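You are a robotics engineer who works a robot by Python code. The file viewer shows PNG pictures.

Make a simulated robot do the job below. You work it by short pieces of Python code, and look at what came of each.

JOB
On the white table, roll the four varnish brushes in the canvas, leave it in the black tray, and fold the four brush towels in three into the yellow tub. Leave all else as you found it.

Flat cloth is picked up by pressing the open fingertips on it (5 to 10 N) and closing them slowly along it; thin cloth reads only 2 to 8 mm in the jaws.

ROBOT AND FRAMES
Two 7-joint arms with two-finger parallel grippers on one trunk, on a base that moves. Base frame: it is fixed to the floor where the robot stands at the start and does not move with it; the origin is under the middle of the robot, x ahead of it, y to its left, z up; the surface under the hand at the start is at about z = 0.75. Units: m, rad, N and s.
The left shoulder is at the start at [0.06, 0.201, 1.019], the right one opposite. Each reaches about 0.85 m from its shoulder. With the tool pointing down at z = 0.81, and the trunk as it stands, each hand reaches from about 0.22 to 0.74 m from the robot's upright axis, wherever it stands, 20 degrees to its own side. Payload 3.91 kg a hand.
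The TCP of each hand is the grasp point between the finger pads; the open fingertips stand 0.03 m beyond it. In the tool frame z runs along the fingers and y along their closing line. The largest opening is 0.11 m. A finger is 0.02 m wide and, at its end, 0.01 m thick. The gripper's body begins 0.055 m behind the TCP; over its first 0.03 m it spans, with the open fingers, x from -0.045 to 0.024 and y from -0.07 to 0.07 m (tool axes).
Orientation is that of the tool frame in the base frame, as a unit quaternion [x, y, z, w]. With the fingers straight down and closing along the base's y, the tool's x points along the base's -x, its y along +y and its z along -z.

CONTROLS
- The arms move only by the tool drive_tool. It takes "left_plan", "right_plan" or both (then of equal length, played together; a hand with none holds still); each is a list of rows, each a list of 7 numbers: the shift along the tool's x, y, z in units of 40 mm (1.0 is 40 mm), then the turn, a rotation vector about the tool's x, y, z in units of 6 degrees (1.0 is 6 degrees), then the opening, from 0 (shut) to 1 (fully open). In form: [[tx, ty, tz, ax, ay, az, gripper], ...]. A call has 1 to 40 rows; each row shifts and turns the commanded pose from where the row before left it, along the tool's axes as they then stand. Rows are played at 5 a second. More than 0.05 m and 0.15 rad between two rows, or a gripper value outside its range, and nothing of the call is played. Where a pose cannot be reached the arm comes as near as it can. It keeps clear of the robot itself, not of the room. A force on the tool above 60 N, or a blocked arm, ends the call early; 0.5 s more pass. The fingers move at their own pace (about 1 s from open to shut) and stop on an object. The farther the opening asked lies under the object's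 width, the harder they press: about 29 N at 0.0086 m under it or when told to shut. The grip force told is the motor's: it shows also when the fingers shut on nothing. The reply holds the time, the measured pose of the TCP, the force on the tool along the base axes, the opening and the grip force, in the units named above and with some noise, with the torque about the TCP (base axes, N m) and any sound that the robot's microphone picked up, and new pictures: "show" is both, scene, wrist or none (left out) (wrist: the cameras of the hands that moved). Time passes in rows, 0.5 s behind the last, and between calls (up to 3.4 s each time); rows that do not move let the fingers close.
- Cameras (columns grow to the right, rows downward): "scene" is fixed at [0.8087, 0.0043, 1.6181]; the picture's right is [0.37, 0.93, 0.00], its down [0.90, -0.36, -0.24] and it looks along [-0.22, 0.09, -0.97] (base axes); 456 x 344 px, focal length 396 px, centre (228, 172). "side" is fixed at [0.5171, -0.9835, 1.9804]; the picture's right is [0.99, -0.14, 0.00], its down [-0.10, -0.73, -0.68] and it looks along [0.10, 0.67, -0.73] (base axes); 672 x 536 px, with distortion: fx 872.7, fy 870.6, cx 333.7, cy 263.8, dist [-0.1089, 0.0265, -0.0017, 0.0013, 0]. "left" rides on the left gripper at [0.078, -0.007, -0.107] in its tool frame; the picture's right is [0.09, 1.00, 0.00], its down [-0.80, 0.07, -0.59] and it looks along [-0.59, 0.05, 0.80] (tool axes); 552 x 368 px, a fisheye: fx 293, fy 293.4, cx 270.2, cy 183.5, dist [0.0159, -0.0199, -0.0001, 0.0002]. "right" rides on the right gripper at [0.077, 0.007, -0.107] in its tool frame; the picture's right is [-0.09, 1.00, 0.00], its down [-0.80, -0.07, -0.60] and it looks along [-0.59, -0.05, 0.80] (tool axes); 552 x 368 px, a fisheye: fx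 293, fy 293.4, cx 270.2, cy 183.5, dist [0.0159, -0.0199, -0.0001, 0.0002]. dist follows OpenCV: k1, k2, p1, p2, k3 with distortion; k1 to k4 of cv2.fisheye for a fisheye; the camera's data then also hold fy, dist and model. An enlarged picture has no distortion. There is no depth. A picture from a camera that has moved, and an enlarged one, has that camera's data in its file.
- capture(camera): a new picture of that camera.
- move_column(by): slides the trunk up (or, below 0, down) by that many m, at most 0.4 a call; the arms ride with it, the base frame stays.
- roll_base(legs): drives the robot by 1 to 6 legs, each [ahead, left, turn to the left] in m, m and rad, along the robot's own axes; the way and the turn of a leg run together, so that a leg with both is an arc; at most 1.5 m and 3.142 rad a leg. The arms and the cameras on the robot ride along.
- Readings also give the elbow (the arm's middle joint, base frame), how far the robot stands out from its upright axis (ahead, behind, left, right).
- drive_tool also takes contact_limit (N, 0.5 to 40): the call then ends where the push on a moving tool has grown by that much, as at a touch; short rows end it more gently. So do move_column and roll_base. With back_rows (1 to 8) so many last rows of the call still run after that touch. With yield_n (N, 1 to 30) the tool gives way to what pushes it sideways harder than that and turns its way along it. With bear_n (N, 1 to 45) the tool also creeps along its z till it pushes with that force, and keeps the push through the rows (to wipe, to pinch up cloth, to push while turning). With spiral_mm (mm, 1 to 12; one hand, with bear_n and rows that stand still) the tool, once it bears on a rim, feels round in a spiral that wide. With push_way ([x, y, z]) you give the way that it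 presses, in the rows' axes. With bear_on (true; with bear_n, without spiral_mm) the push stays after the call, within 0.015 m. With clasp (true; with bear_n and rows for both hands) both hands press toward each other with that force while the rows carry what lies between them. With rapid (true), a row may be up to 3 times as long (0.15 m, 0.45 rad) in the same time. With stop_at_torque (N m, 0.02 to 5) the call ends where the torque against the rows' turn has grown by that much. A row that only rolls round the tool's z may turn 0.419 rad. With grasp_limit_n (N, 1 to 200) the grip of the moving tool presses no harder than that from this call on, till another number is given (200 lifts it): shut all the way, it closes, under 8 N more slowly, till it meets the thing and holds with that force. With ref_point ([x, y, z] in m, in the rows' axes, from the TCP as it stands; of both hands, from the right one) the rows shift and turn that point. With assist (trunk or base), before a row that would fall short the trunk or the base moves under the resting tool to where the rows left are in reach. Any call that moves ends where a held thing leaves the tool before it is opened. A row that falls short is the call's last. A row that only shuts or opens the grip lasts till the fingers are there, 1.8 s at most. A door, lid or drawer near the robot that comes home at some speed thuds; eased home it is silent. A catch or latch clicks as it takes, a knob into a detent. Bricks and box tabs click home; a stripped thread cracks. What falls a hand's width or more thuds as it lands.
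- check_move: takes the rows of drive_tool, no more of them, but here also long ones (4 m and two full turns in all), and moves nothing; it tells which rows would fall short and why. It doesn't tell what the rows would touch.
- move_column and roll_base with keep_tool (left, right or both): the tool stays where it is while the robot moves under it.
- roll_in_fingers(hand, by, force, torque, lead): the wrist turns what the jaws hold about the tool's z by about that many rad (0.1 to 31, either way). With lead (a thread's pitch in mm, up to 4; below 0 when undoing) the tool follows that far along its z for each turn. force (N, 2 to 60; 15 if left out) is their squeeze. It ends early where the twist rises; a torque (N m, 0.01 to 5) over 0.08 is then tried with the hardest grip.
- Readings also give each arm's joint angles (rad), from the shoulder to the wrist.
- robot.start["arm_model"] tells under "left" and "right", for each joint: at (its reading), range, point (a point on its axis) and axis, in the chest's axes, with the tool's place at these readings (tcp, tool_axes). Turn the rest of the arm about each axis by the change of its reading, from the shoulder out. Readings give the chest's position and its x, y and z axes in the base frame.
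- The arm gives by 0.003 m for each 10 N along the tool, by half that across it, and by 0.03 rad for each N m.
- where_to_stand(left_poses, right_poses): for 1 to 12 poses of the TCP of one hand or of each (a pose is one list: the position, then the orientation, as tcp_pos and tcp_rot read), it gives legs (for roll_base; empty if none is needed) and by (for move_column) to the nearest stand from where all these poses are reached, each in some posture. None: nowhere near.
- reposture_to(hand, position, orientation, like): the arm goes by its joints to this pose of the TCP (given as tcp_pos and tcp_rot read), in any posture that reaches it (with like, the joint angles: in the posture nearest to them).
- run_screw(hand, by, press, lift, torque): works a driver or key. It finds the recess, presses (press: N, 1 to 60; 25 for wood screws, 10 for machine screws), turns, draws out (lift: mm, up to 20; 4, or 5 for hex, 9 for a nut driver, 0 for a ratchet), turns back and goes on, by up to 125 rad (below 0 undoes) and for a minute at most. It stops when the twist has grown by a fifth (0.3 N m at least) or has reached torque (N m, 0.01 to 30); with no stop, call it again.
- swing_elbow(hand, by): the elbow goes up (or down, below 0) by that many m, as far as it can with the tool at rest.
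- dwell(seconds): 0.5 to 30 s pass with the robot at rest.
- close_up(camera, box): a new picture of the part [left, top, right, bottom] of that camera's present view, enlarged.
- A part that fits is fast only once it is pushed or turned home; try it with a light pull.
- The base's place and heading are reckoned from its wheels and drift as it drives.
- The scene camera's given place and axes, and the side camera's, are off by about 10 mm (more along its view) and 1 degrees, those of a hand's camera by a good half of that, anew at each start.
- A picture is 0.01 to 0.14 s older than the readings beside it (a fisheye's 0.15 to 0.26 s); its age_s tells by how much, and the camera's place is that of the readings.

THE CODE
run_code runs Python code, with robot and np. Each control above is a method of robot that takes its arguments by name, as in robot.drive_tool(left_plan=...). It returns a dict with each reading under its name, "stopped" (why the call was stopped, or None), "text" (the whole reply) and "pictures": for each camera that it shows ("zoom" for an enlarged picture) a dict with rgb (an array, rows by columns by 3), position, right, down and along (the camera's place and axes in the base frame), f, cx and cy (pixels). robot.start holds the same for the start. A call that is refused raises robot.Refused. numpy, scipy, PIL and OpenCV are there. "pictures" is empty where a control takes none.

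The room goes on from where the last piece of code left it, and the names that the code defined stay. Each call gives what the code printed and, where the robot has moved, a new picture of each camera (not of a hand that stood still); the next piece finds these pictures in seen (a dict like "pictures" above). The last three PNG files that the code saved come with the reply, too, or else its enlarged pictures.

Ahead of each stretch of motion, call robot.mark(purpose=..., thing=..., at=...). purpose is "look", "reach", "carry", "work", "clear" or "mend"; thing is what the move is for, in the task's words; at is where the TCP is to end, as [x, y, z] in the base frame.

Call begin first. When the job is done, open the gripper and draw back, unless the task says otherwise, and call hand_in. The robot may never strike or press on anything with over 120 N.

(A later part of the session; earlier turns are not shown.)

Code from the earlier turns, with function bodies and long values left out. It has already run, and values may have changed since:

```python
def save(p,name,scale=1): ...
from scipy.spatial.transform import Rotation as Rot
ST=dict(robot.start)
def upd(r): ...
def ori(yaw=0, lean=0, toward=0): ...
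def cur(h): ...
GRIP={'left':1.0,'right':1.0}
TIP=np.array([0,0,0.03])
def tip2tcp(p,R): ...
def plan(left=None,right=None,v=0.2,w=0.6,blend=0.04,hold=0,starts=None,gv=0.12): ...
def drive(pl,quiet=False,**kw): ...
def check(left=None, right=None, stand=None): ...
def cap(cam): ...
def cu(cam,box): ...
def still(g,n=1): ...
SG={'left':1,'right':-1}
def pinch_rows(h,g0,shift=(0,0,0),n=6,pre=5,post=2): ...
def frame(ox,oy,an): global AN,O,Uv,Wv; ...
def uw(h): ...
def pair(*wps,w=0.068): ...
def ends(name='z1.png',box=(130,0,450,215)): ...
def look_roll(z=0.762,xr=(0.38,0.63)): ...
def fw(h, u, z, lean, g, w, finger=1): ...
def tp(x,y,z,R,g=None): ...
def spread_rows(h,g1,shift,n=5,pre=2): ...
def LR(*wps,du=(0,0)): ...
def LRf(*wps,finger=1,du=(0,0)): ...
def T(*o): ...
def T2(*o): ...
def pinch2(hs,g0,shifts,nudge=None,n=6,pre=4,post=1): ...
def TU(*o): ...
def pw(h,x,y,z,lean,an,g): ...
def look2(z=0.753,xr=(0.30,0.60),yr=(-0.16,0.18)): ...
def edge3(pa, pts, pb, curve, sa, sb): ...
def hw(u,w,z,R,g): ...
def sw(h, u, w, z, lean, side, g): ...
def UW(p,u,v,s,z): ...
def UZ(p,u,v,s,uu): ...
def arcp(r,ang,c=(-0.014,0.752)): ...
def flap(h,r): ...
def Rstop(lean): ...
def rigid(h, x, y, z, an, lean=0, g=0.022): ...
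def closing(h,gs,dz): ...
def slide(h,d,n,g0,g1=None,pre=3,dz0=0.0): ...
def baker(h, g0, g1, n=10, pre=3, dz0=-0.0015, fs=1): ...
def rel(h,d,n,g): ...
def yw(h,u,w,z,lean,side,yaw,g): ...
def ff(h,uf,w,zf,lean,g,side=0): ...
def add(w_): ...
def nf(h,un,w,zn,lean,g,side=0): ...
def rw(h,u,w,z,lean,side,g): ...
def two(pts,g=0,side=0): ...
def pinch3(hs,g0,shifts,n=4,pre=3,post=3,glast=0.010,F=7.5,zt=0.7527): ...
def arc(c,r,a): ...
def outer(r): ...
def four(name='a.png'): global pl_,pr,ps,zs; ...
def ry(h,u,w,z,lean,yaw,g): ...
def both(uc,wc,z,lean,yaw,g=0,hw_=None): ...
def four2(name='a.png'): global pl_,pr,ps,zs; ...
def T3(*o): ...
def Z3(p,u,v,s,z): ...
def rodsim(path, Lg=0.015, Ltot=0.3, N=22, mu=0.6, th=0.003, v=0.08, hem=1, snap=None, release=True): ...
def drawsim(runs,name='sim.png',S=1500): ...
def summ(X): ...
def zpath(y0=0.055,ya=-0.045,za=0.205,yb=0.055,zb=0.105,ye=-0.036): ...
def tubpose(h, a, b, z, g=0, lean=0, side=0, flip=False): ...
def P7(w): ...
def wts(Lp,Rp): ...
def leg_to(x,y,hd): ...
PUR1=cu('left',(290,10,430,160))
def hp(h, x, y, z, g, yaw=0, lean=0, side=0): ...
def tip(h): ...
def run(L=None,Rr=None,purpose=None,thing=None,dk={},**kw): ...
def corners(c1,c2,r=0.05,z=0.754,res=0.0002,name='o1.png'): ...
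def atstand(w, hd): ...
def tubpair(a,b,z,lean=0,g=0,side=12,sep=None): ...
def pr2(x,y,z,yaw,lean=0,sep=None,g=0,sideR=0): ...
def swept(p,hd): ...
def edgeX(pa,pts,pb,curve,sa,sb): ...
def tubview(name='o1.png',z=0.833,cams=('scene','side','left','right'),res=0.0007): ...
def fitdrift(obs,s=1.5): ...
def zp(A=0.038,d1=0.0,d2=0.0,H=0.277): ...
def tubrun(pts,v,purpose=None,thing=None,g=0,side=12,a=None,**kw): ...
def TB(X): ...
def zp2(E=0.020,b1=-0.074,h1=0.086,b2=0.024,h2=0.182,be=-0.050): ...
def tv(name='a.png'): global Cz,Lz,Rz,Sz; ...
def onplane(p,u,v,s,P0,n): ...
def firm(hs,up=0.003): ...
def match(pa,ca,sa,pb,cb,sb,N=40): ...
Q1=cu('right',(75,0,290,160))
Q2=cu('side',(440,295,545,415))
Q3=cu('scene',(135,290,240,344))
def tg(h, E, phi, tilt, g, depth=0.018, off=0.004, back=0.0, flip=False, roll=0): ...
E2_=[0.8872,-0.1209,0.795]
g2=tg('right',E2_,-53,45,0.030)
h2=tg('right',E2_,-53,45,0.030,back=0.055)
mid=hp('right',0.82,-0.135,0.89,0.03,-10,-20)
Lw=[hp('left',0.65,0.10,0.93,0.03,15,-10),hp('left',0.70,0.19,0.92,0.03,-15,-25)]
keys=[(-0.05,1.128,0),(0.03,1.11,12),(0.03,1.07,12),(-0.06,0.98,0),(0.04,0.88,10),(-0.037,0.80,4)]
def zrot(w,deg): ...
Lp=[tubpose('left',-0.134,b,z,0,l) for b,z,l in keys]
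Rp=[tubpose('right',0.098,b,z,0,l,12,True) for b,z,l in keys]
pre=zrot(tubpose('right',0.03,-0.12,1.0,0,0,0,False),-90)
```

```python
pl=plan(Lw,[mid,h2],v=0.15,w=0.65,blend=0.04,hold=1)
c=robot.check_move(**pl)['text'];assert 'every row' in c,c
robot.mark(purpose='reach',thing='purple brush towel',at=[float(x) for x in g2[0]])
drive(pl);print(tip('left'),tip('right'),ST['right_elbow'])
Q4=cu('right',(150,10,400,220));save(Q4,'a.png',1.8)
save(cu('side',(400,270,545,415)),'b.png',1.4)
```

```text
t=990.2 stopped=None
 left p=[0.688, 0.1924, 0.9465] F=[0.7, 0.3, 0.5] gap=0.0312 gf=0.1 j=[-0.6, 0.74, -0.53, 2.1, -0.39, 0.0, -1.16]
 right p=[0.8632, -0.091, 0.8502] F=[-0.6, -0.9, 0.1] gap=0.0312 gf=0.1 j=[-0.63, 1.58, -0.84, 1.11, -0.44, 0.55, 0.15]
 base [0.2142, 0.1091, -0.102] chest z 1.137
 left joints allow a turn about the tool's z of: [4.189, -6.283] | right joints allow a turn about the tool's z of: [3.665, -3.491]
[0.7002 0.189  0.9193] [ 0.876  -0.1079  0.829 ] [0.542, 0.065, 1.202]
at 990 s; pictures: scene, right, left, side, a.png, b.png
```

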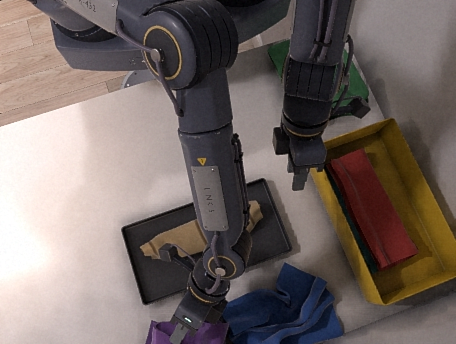

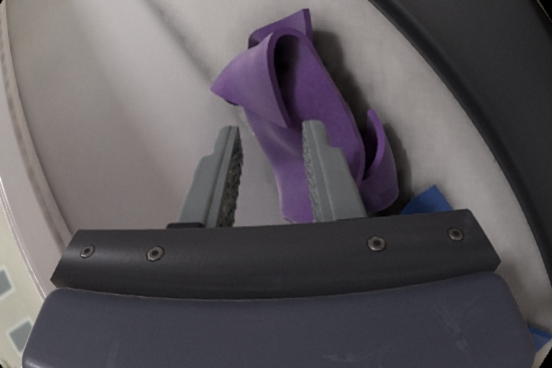

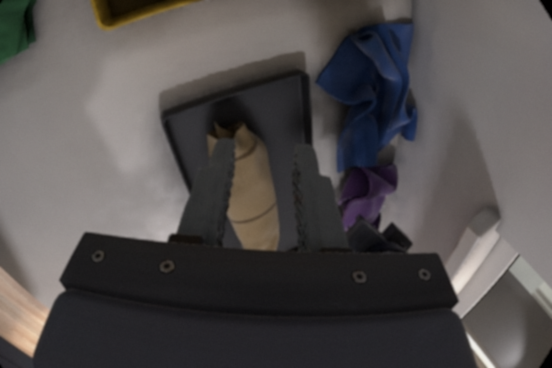

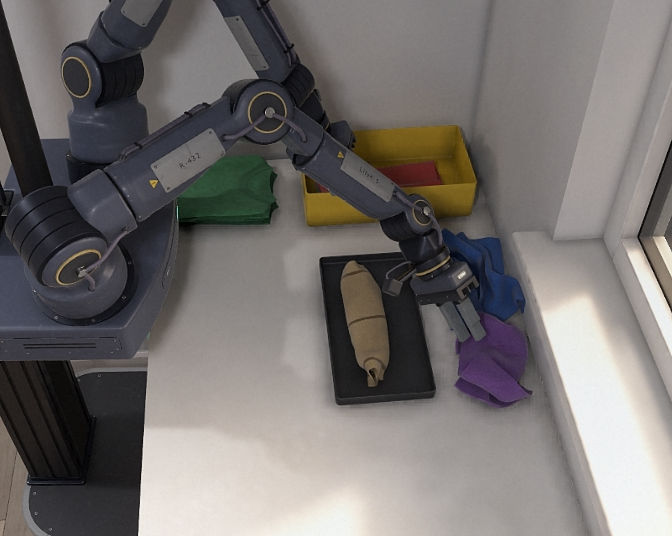

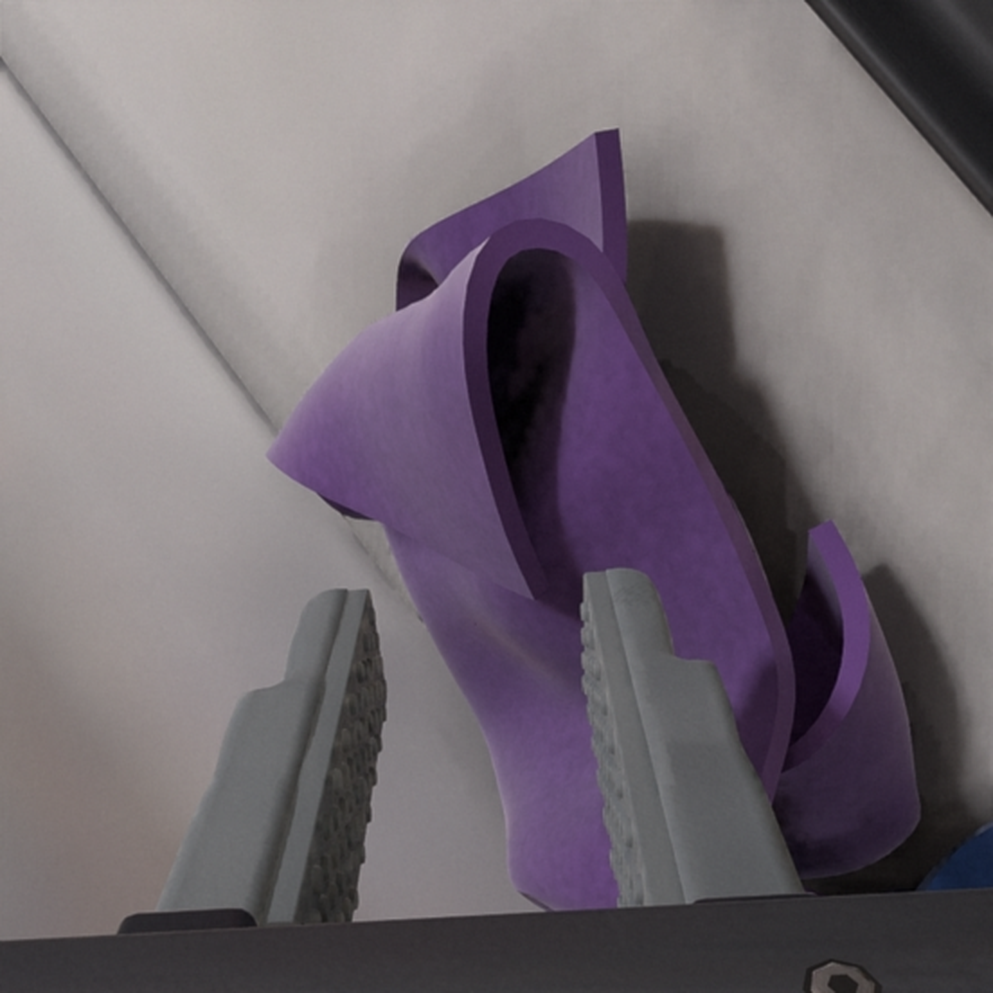

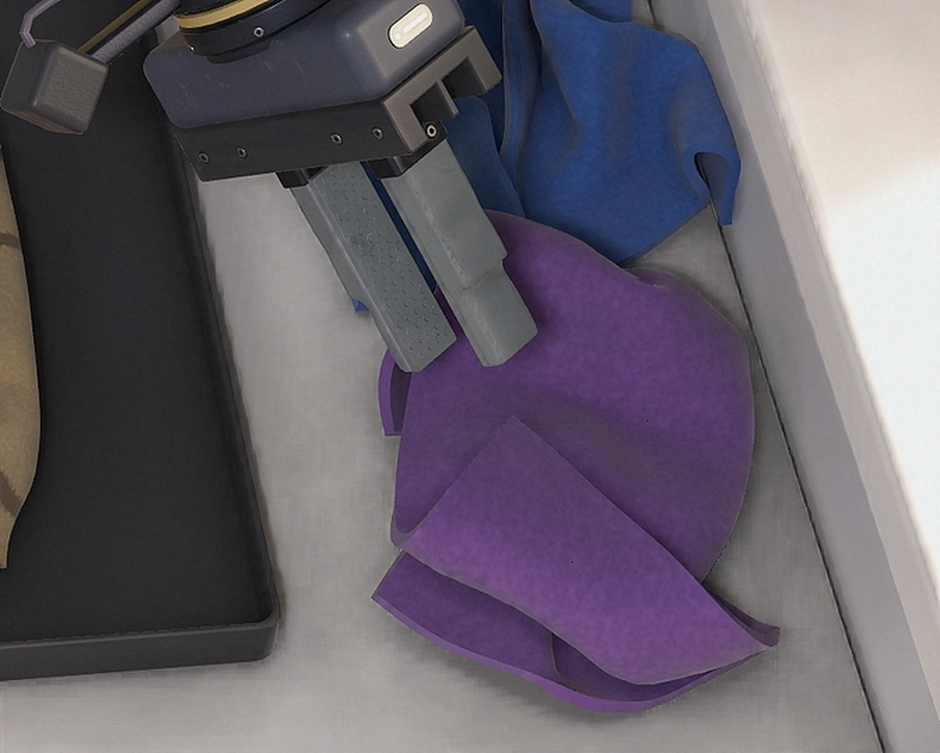

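```python
c2,e=T3((Q4,533,598,1.8),(Q1,579,639,2));print(c2,e)
Ee=edgeX(Q4,[(512,550),(490,490),(472,420),(465,340)],Q1,[(579,639),(650,635),(720,630),(800,625),(846,630)],1.8,2)
El=edgeX(Q4,[(480,570),(430,545),(380,520),(320,490)],Q1,[(579,639),(574,580),(568,500),(562,400),(560,300),(560,200),(558,100)],1.8,2)
pG,RG,_=g2
for X in [c2,*Ee,*El]: print((RG.inv().apply(X-pG)-TIP).round(4))
print('up is tool y',RG.apply([0,1,0]).round(2))
```

```text
[ 0.8934 -0.1162  0.7995] [3.0, 2.3]
[ 0.887  -0.1232  0.8028] [0.0, 0.0]
[ 0.8787 -0.1317  0.8056] [0.1, 0.1]
[ 0.8701 -0.1404  0.8069] [0.0, 0.0]
[ 0.8611 -0.1488  0.8059] [0.1, 0.1]
[ 0.8975 -0.1266  0.8028] [0.0, 0.0]
[ 0.9066 -0.1398  0.8012] [0.0, 0.0]
[ 0.9156 -0.1539  0.8003] [0.0, 0.0]
[ 0.9249 -0.1712  0.8011] [0.1, 0.1]
[-0.0078  0.0078 -0.0212]
[ 0.0015  0.0043 -0.0223]
[ 0.0133  0.001  -0.023 ]
[ 0.0254 -0.0012 -0.0227]
[ 0.0376 -0.0013 -0.021 ]
[-0.0048 -0.0021 -0.0159]
[-0.0041 -0.0123 -0.0034]
[-0.0028 -0.0235  0.009 ]
[ 0.0002 -0.0378  0.0222]
up is tool y [-0.43  0.56 -0.71]
at 990 s; pictures: none, as the robot has not moved
```

```python
E2_=[0.887,-0.122,0.799]
g2=tg('right',E2_,-53,45,0.034,depth=0.019,off=0.006);h2=tg('right',E2_,-53,45,0.034,depth=0.019,off=0.006,back=0.035)
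run(None,[h2,g2],'reach','purple brush towel',v=[0.06,0.04],blend=0.005,hold=1,dk=dict(quiet=True))
Q5=cu('right',(170,30,380,220));save(Q5,'a.png',1.4);print(ST['right_contact_force'])
def closeup(h,g0,sh=0.006,n=2):
    p,R=cur(h);up=R.apply([0,1,0]);up*=np.sign(up[2])
    rows=rel(h,up*sh*0.6,1,(g0+0.014)/2)+rel(h,up*sh*0.4,1,0.014)+still(0,4)
    drive({h+'_plan':rows},quiet=True);GRIP[h]=0;print(h,tip(h),ST[h+'_finger_gap'],ST[h+'_finger_force'],ST[h+'_contact_force'])
```

```text
tips [0.7002 0.1889 0.9194] [ 0.8994 -0.139   0.7926] rows 8
[-0.6, -0.4, 0.3]
at 992 s; pictures: scene, right, side, a.png
```

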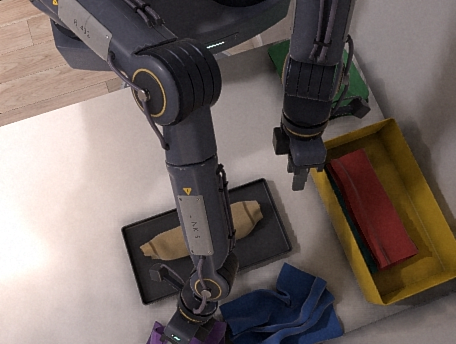

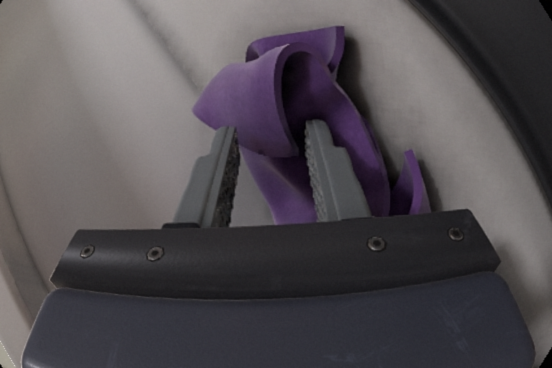

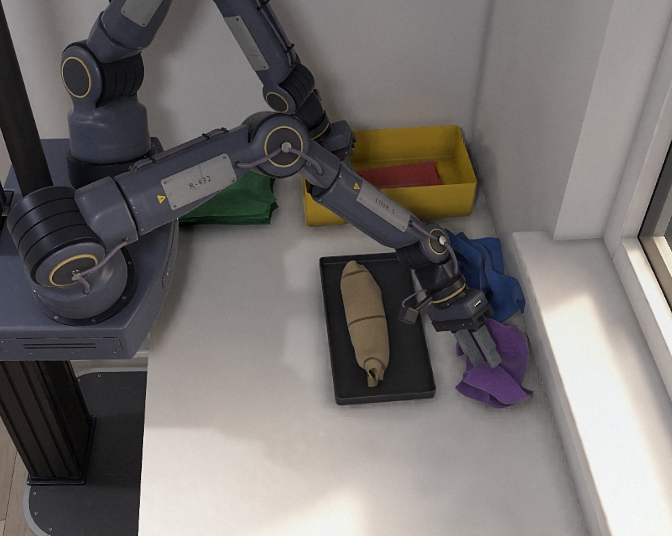

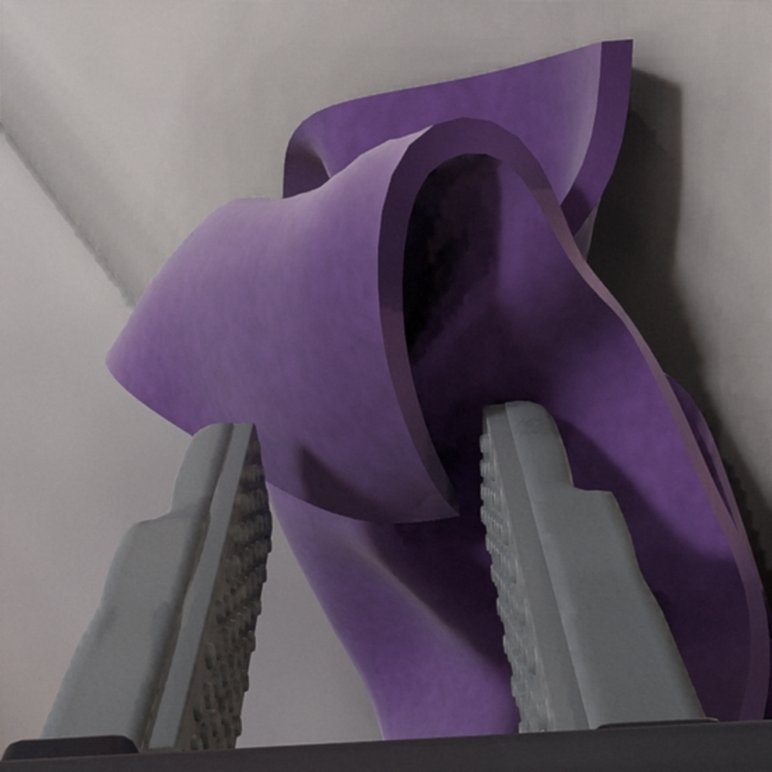

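```python
robot.mark(purpose='work',thing='purple brush towel',at=[float(x) for x in g2[0]])
closeup('right',0.034,0.005)
print(firm(['right'],0.0))
Q5=cu('right',(170,30,380,220));save(Q5,'a.png',1.4)
save(cu('side',(440,310,545,415)),'b.png',1.4)
```

```text
right [ 0.9016 -0.1418  0.7971] 0.0024 29.3 [-0.5, -0.8, 0.1]
True
at 994 s; pictures: scene, right, side, a.png, b.png
```

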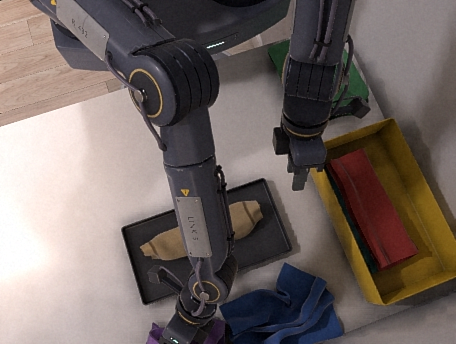

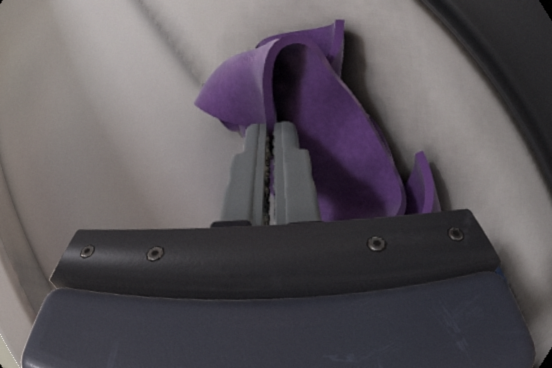

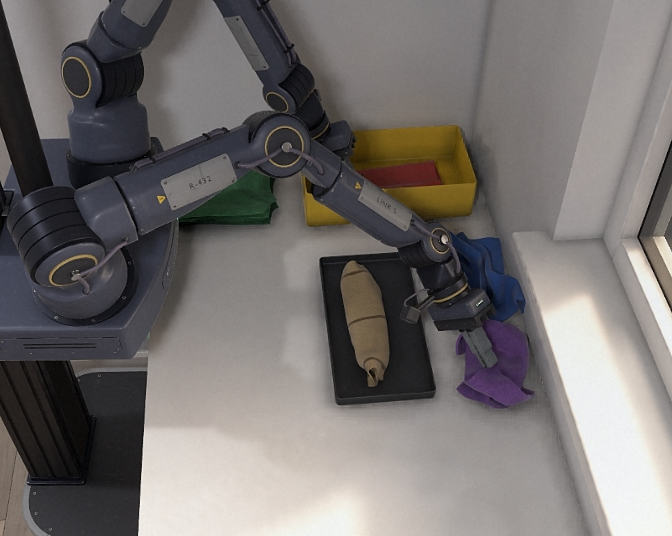

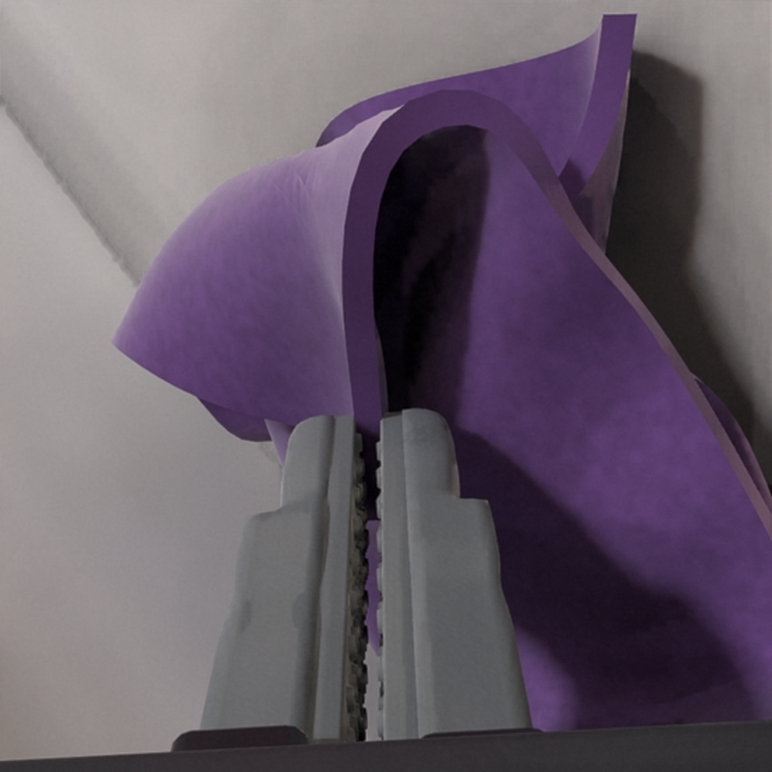

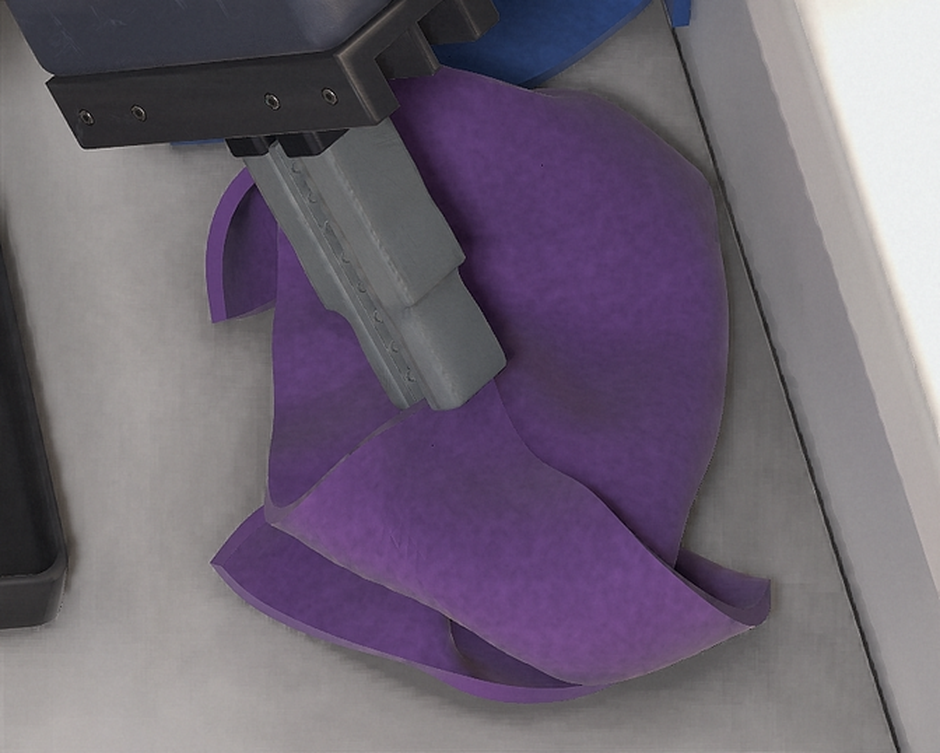

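```python
def tpz(h,x,y,z,phi,tilt,g=0):
    R=Rot.from_euler('z',phi,degrees=True)*Rot.from_rotvec([0,np.radians(-tilt),0])*ori(-90*SG[h])
    return (tip2tcp([x,y,z],R),R,g)
Rr=[tpz('right',0.888,-0.160,0.828,-80,28),tpz('right',0.868,-0.198,0.836,-130,6),tpz('right',0.848,-0.228,0.812,-185,-12)]
run(None,Rr,'work','purple brush towel',v=0.07,w=0.65,blend=0.015,hold=1);print(ST['right_elbow'])
Q2=cu('side',(420,280,545,430));Q3=cu('scene',(110,270,250,344));Q6=cap('right')
save(Q2,'a.png',1.5);save(Q3,'b.png',2.4)
```

```text
t=999.3 stopped=None
 left p=[0.6879, 0.1917, 0.9467] F=[0.6, 0.0, 0.6] gap=0.0312 gf=0.0 j=[-0.6, 0.74, -0.53, 2.11, -0.39, 0.0, -1.16]
 right p=[0.8419, -0.2265, 0.8405] F=[-0.1, 0.1, 0.0] gap=0.0024 gf=28.7 j=[-0.07, 1.26, -0.55, 1.02, 0.3, 0.68, 1.25]
 base [0.2142, 0.1091, -0.102] chest z 1.137
 right joints allow a turn about the tool's z of: [2.094, -4.887]
tips [0.7001 0.1883 0.9195] [ 0.8482 -0.227   0.8112] rows 22
[0.57, -0.142, 1.242]
at 999 s; pictures: scene, right, side, a.png, b.png
```

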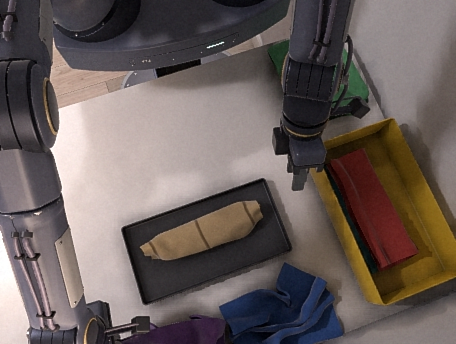

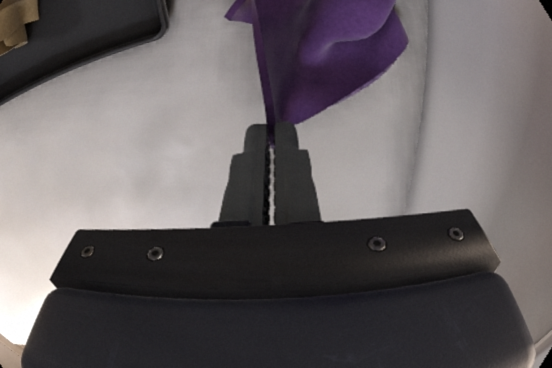

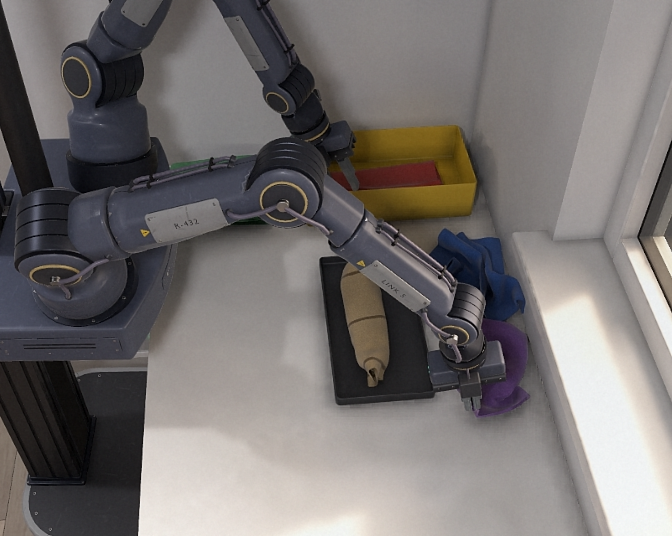

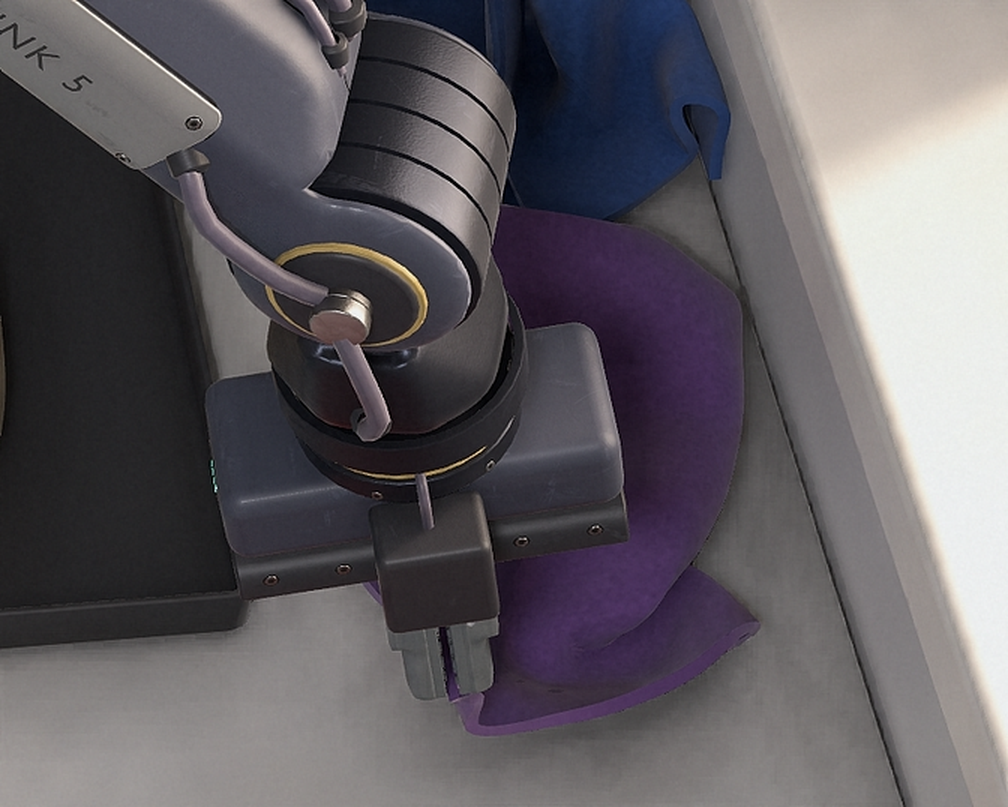

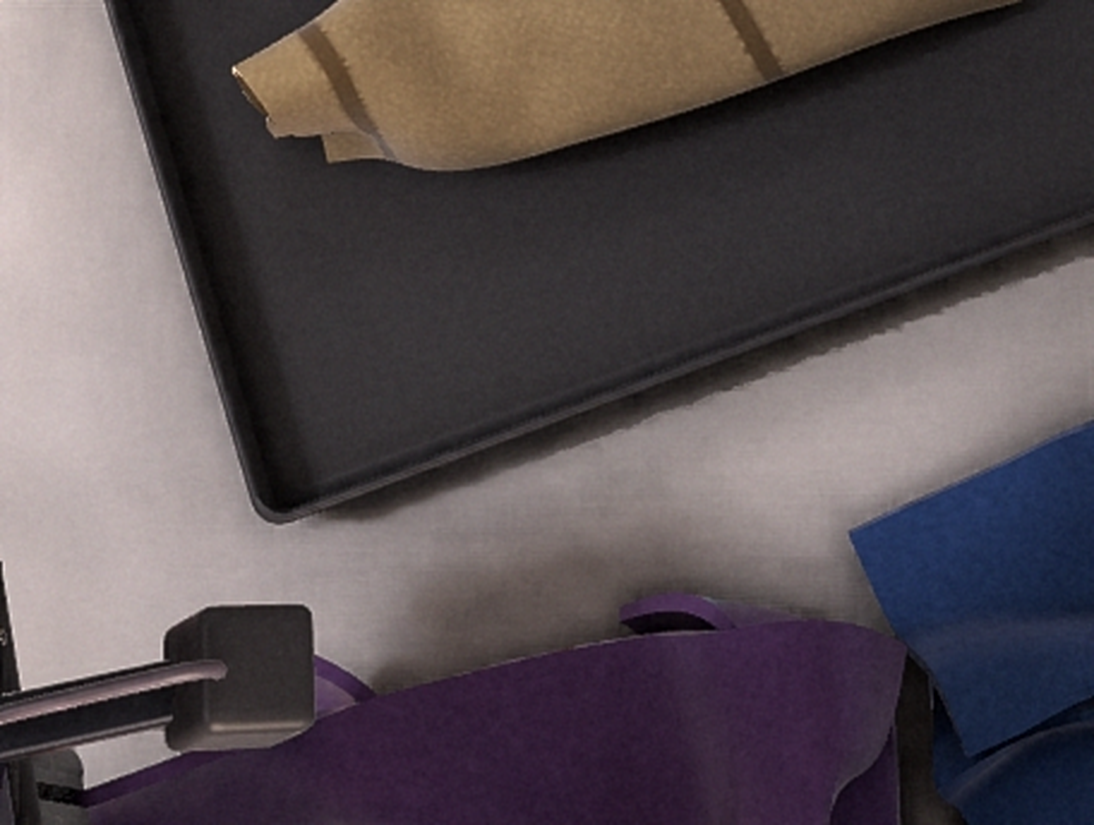

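```python
E1_=[0.888,-0.035,0.785]
h1=tg('left',E1_,-20,42,0.034,back=0.075)
run([hp('left',0.79,0.07,0.89,0.034,-20,-34),h1],None,'reach','purple brush towel',v=0.15,w=0.5,blend=0.04,hold=1);print(ST['left_elbow'])
Q4=cu('left',(160,20,400,230));save(Q4,'a.png',1.8)
Q3=cu('scene',(170,295,250,344));save(Q3,'b.png',2.2)
```

```text
t=1002.8 stopped=None
 left p=[0.8431, -0.0175, 0.8585] F=[1.1, 0.0, 0.6] gap=0.0340 gf=0.1 j=[-0.73, 1.44, -0.58, 1.31, -0.2, -0.07, -0.96]
 right p=[0.8417, -0.2271, 0.8403] F=[-0.1, 0.1, 0.0] gap=0.0024 gf=29.3 j=[-0.07, 1.26, -0.55, 1.03, 0.3, 0.67, 1.25]
 base [0.2142, 0.1091, -0.102] chest z 1.137
 left joints allow a turn about the tool's z of: [3.84, -6.283]
tips [ 0.8621 -0.0243  0.8363] [ 0.8479 -0.2276  0.8109] rows 12
[0.521, 0.085, 1.254]
at 1003 s; pictures: scene, left, side, a.png, b.png
```

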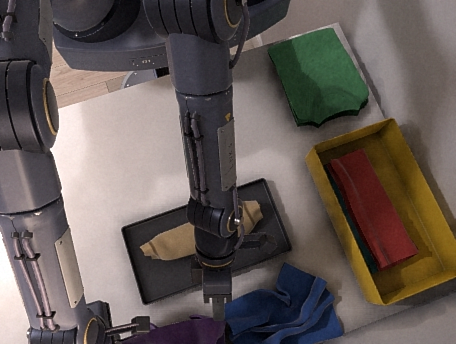

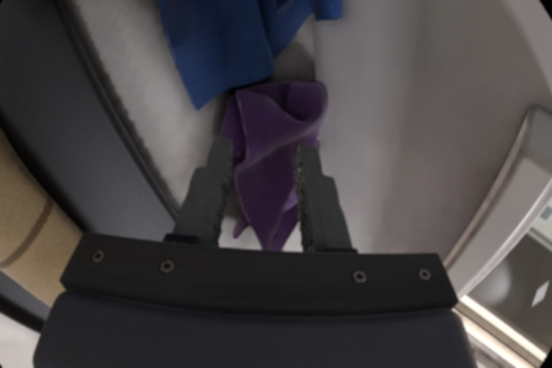

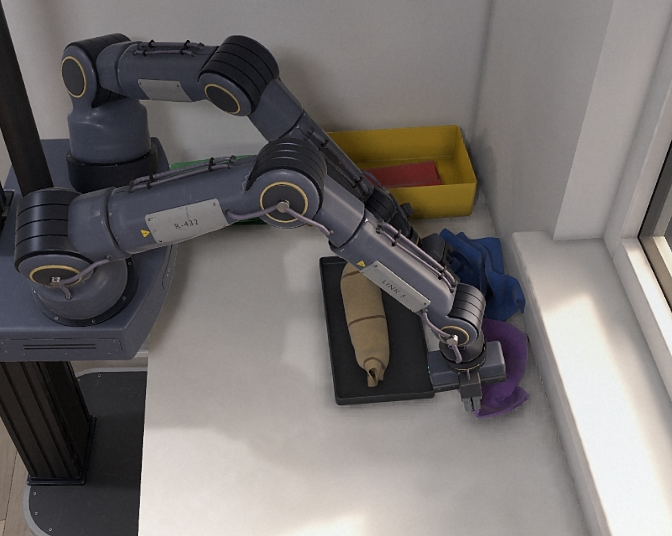

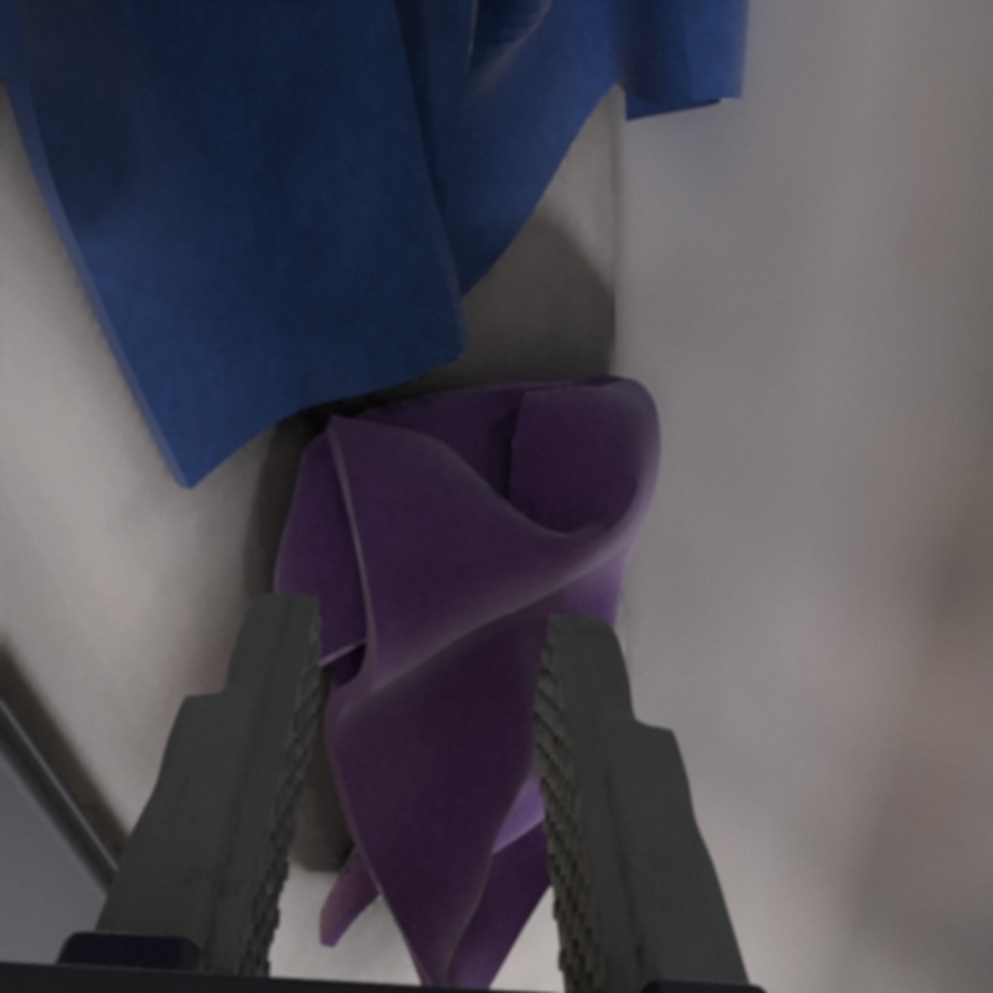

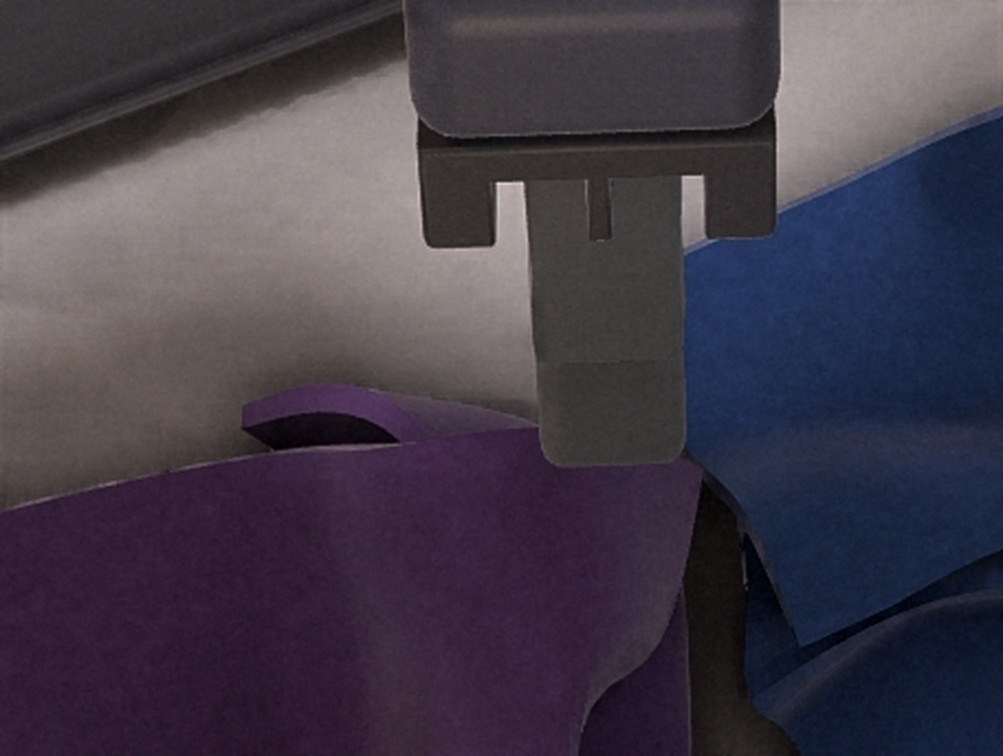

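```python
print('c1',T3((Q4,332,418,1.8),(Q3,703,470,2.2)))
print('short');Es=edgeX(Q3,[(530,428),(450,437),(380,445),(280,451),(170,470),(60,497)],Q4,[(332,418),(347,490),(362,570),(372,640),(368,675),(335,708),(328,740),(345,810),(380,890),(420,985)],2.2,1.8)
print('long');El=edgeX(Q3,[(695,520),(684,575),(665,625),(630,665),(595,705)],Q4,[(332,418),(390,425),(440,440),(480,478),(520,515),(560,535),(600,525)],2.2,1.8)
print('lower fold', Z3(Q4,312,440,1.8,0.765),Z3(Q4,275,590,1.8,0.765),Z3(Q4,400,400,1.8,0.765))
```

```text
c1 (array([ 0.8966, -0.0233,  0.7677]), [2.5, 2.6])
short
[ 0.8773 -0.0457  0.7946] [0.1, 0.1]
[ 0.8738 -0.0577  0.7951] [0.1, 0.1]
[ 0.8714 -0.0689  0.7882] [0.1, 0.1]
[ 0.8671 -0.0848  0.7781] [0.1, 0.1]
[ 0.8633 -0.1019  0.7783] [0.0, 0.0]
[ 0.8603 -0.1188  0.7828] [0.1, 0.1]
long
[ 0.9029 -0.028   0.7624] [0.0, 0.0]
[ 0.9099 -0.0327  0.763 ] [0.0, 0.0]
[ 0.9116 -0.0367  0.7961] [0.0, 0.0]
[ 0.9222 -0.0471  0.7403] [0.0, 0.0]
[ 0.9282 -0.0559  0.7223] [0.0, 0.0]
lower fold [ 0.8927 -0.0263  0.765 ] [ 0.8724 -0.0529  0.765 ] [ 0.9165 -0.0299  0.765 ]
at 1003 s; pictures: none, as the robot has not moved
```

```python
E1_=[0.887,-0.0345,0.782]
for rl in(25,-25):
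    g1=tg('left',E1_,-35,42,0.034,depth=0.018,off=0.006,roll=rl);print(rl,g1[1].apply([1,0,0]).round(2),g1[1].apply([0,1,0]).round(2),g1[1].apply([0,0,1]).round(2))
RL=25 if tg('left',E1_,-35,42,0.034,roll=25)[1].apply([1,0,0])[2]<0 else -25
h1=tg('left',E1_,-35,42,0.034,depth=0.018,off=0.006,roll=RL,back=0.04)
run([h1],None,'reach','purple brush towel',v=0.06,w=0.45,hold=1,dk=dict(quiet=True))
Q5=cu('left',(160,20,400,230));save(Q5,'a.png',1.8);save(Q4,'b.png',1.8)
```

```text
25 [ 0.26  0.92 -0.28] [ 0.79 -0.04  0.61] [ 0.55 -0.38 -0.74]
-25 [0.78 0.56 0.28] [ 0.31 -0.73  0.61] [ 0.55 -0.38 -0.74]
tips [ 0.8839 -0.0262  0.8052] [ 0.8478 -0.2274  0.811 ] rows 6
at 1004 s; pictures: scene, left, side, a.png, b.png
```

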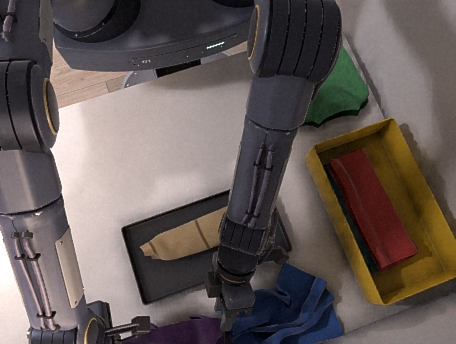

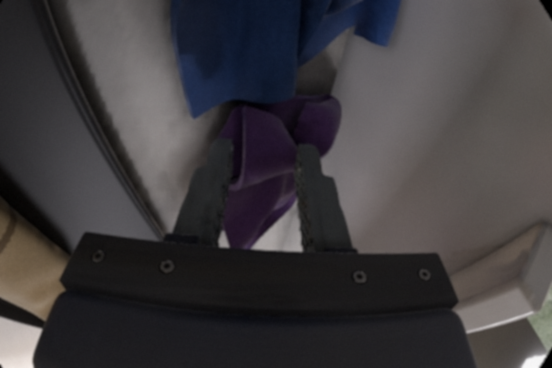

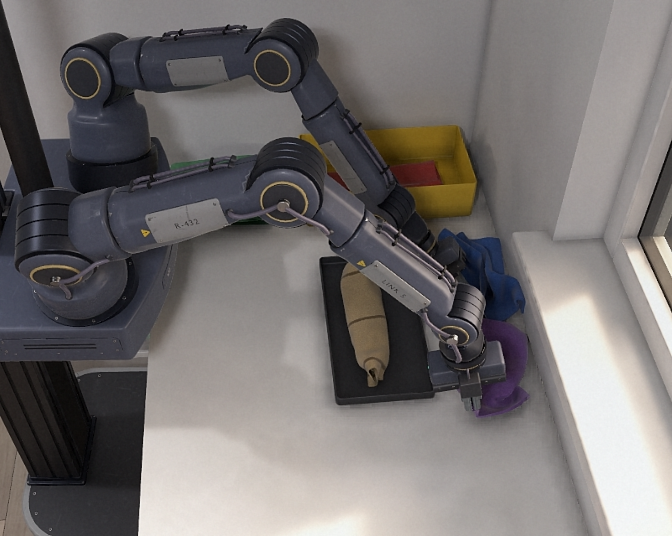

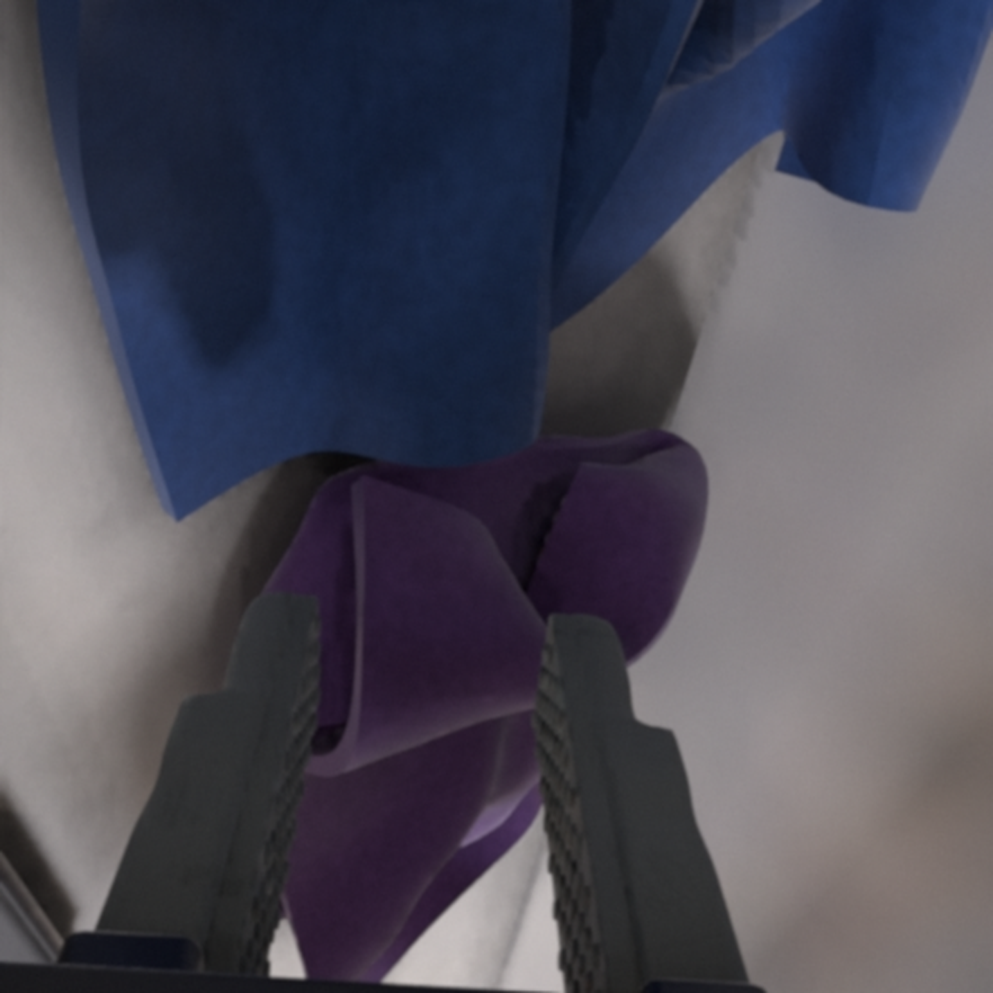

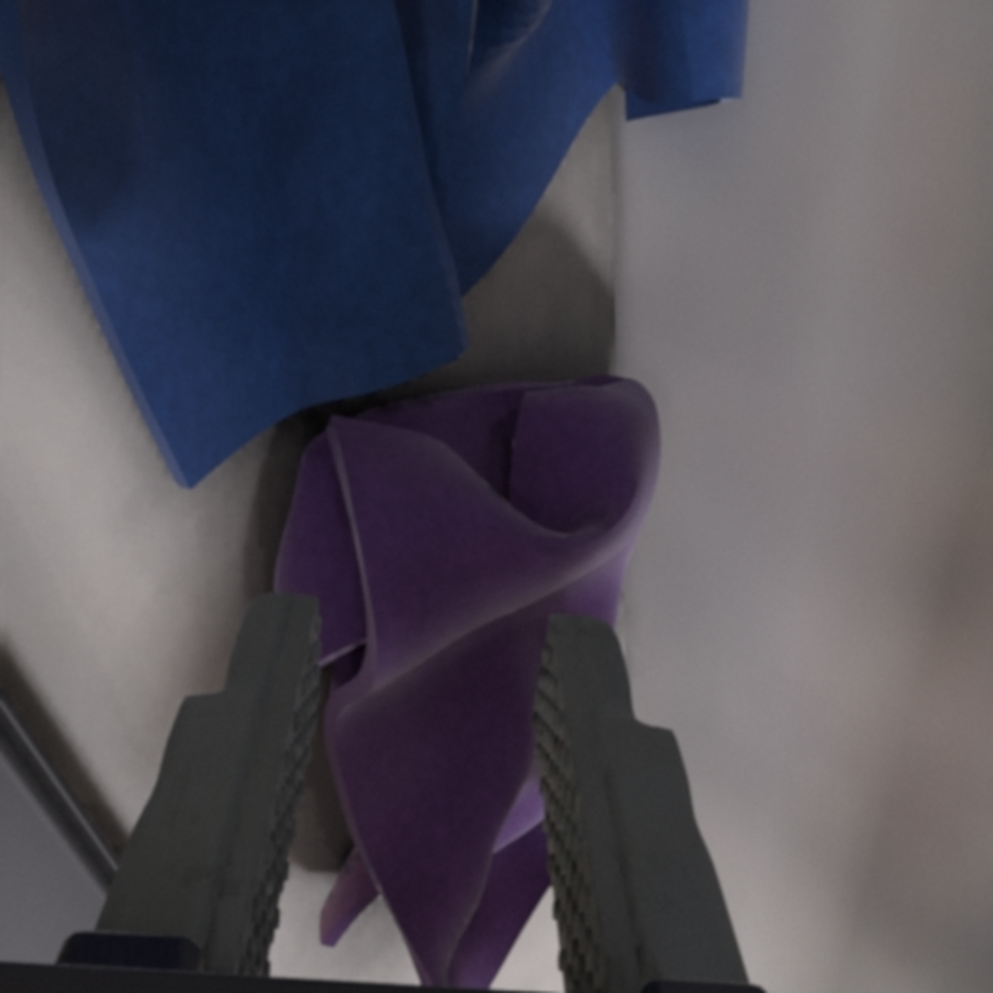

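```python
g1=tg('left',E1_,-35,42,0.034,depth=0.018,off=0.006,roll=RL);pG,RG,_=g1
inT=lambda X:(RG.inv().apply(np.array(X)-pG)-TIP).round(4)
c1,e=T3((Q4,332,418,1.8),(Q3,703,470,2.2),(Q5,358,480,1.8));print(c1,e,inT(c1))
kn_,e=T3((Q4,440,440,1.8),(Q5,478,520,1.8));print('kink',kn_,e,inT(kn_))
Es=edgeX(Q5,[(358,540),(359,600),(357,660),(353,720),(340,760)],Q3,[(703,470),(680,455),(600,435),(530,428),(450,437),(380,445),(280,451)],1.8,2.2)
for X in Es: print(inT(X))
print('tips mid',pG+RG.apply(TIP),'lower tip',[(pG+RG.apply([sx,-0.017-o,0.03])).round(4).tolist() for sx in(-0.01,0.01) for o in(0,0.01)])
```

```text
[ 0.8962 -0.0235  0.7674] [3.6, 1.5, 2.8] [ 0.0167 -0.013  -0.0063]
kink [ 0.9144 -0.0343  0.7785] [1.4, 1.7] [ 0.0084  0.0086 -0.0005]
[ 0.8901 -0.0284  0.7751] [0.0, 0.0]
[ 0.8853 -0.0338  0.7825] [0.0, 0.0]
[ 0.8806 -0.0407  0.7887] [0.0, 0.0]
[ 0.8762 -0.05    0.7935] [0.0, 0.0]
[ 0.873  -0.0616  0.7931] [0.0, 0.0]
[ 0.0084 -0.013  -0.0136]
[ 0.     -0.0121 -0.0195]
[-0.0093 -0.0118 -0.0241]
[-0.0204 -0.012  -0.0265]
[-0.0318 -0.0144 -0.0235]
tips mid [ 0.9056 -0.0418  0.7753] lower tip [[0.8895, -0.0504, 0.7678], [0.8815, -0.05, 0.7617], [0.8947, -0.0319, 0.7622], [0.8868, -0.0315, 0.7561]]
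at 1004 s; pictures: none, as the robot has not moved
```

```python
g1=(pG+RG.apply([0.0005,-0.0015,-0.001]),RG,0.034);m1=(g1[0]-RG.apply([0,0,0.02]),RG,0.034)
run([m1,g1],None,'reach','purple brush towel',v=0.035,blend=0.004,hold=1,dk=dict(quiet=True));print(ST['left_contact_force'])
Q5=cu('left',(160,50,380,240));save(Q5,'a.png',1.8)
```

```text
tips [ 0.9038 -0.0409  0.7746] [ 0.848  -0.2274  0.8109] rows 8
[0.8, 0.2, 0.5]
at 1006 s; pictures: scene, left, side, a.png
```

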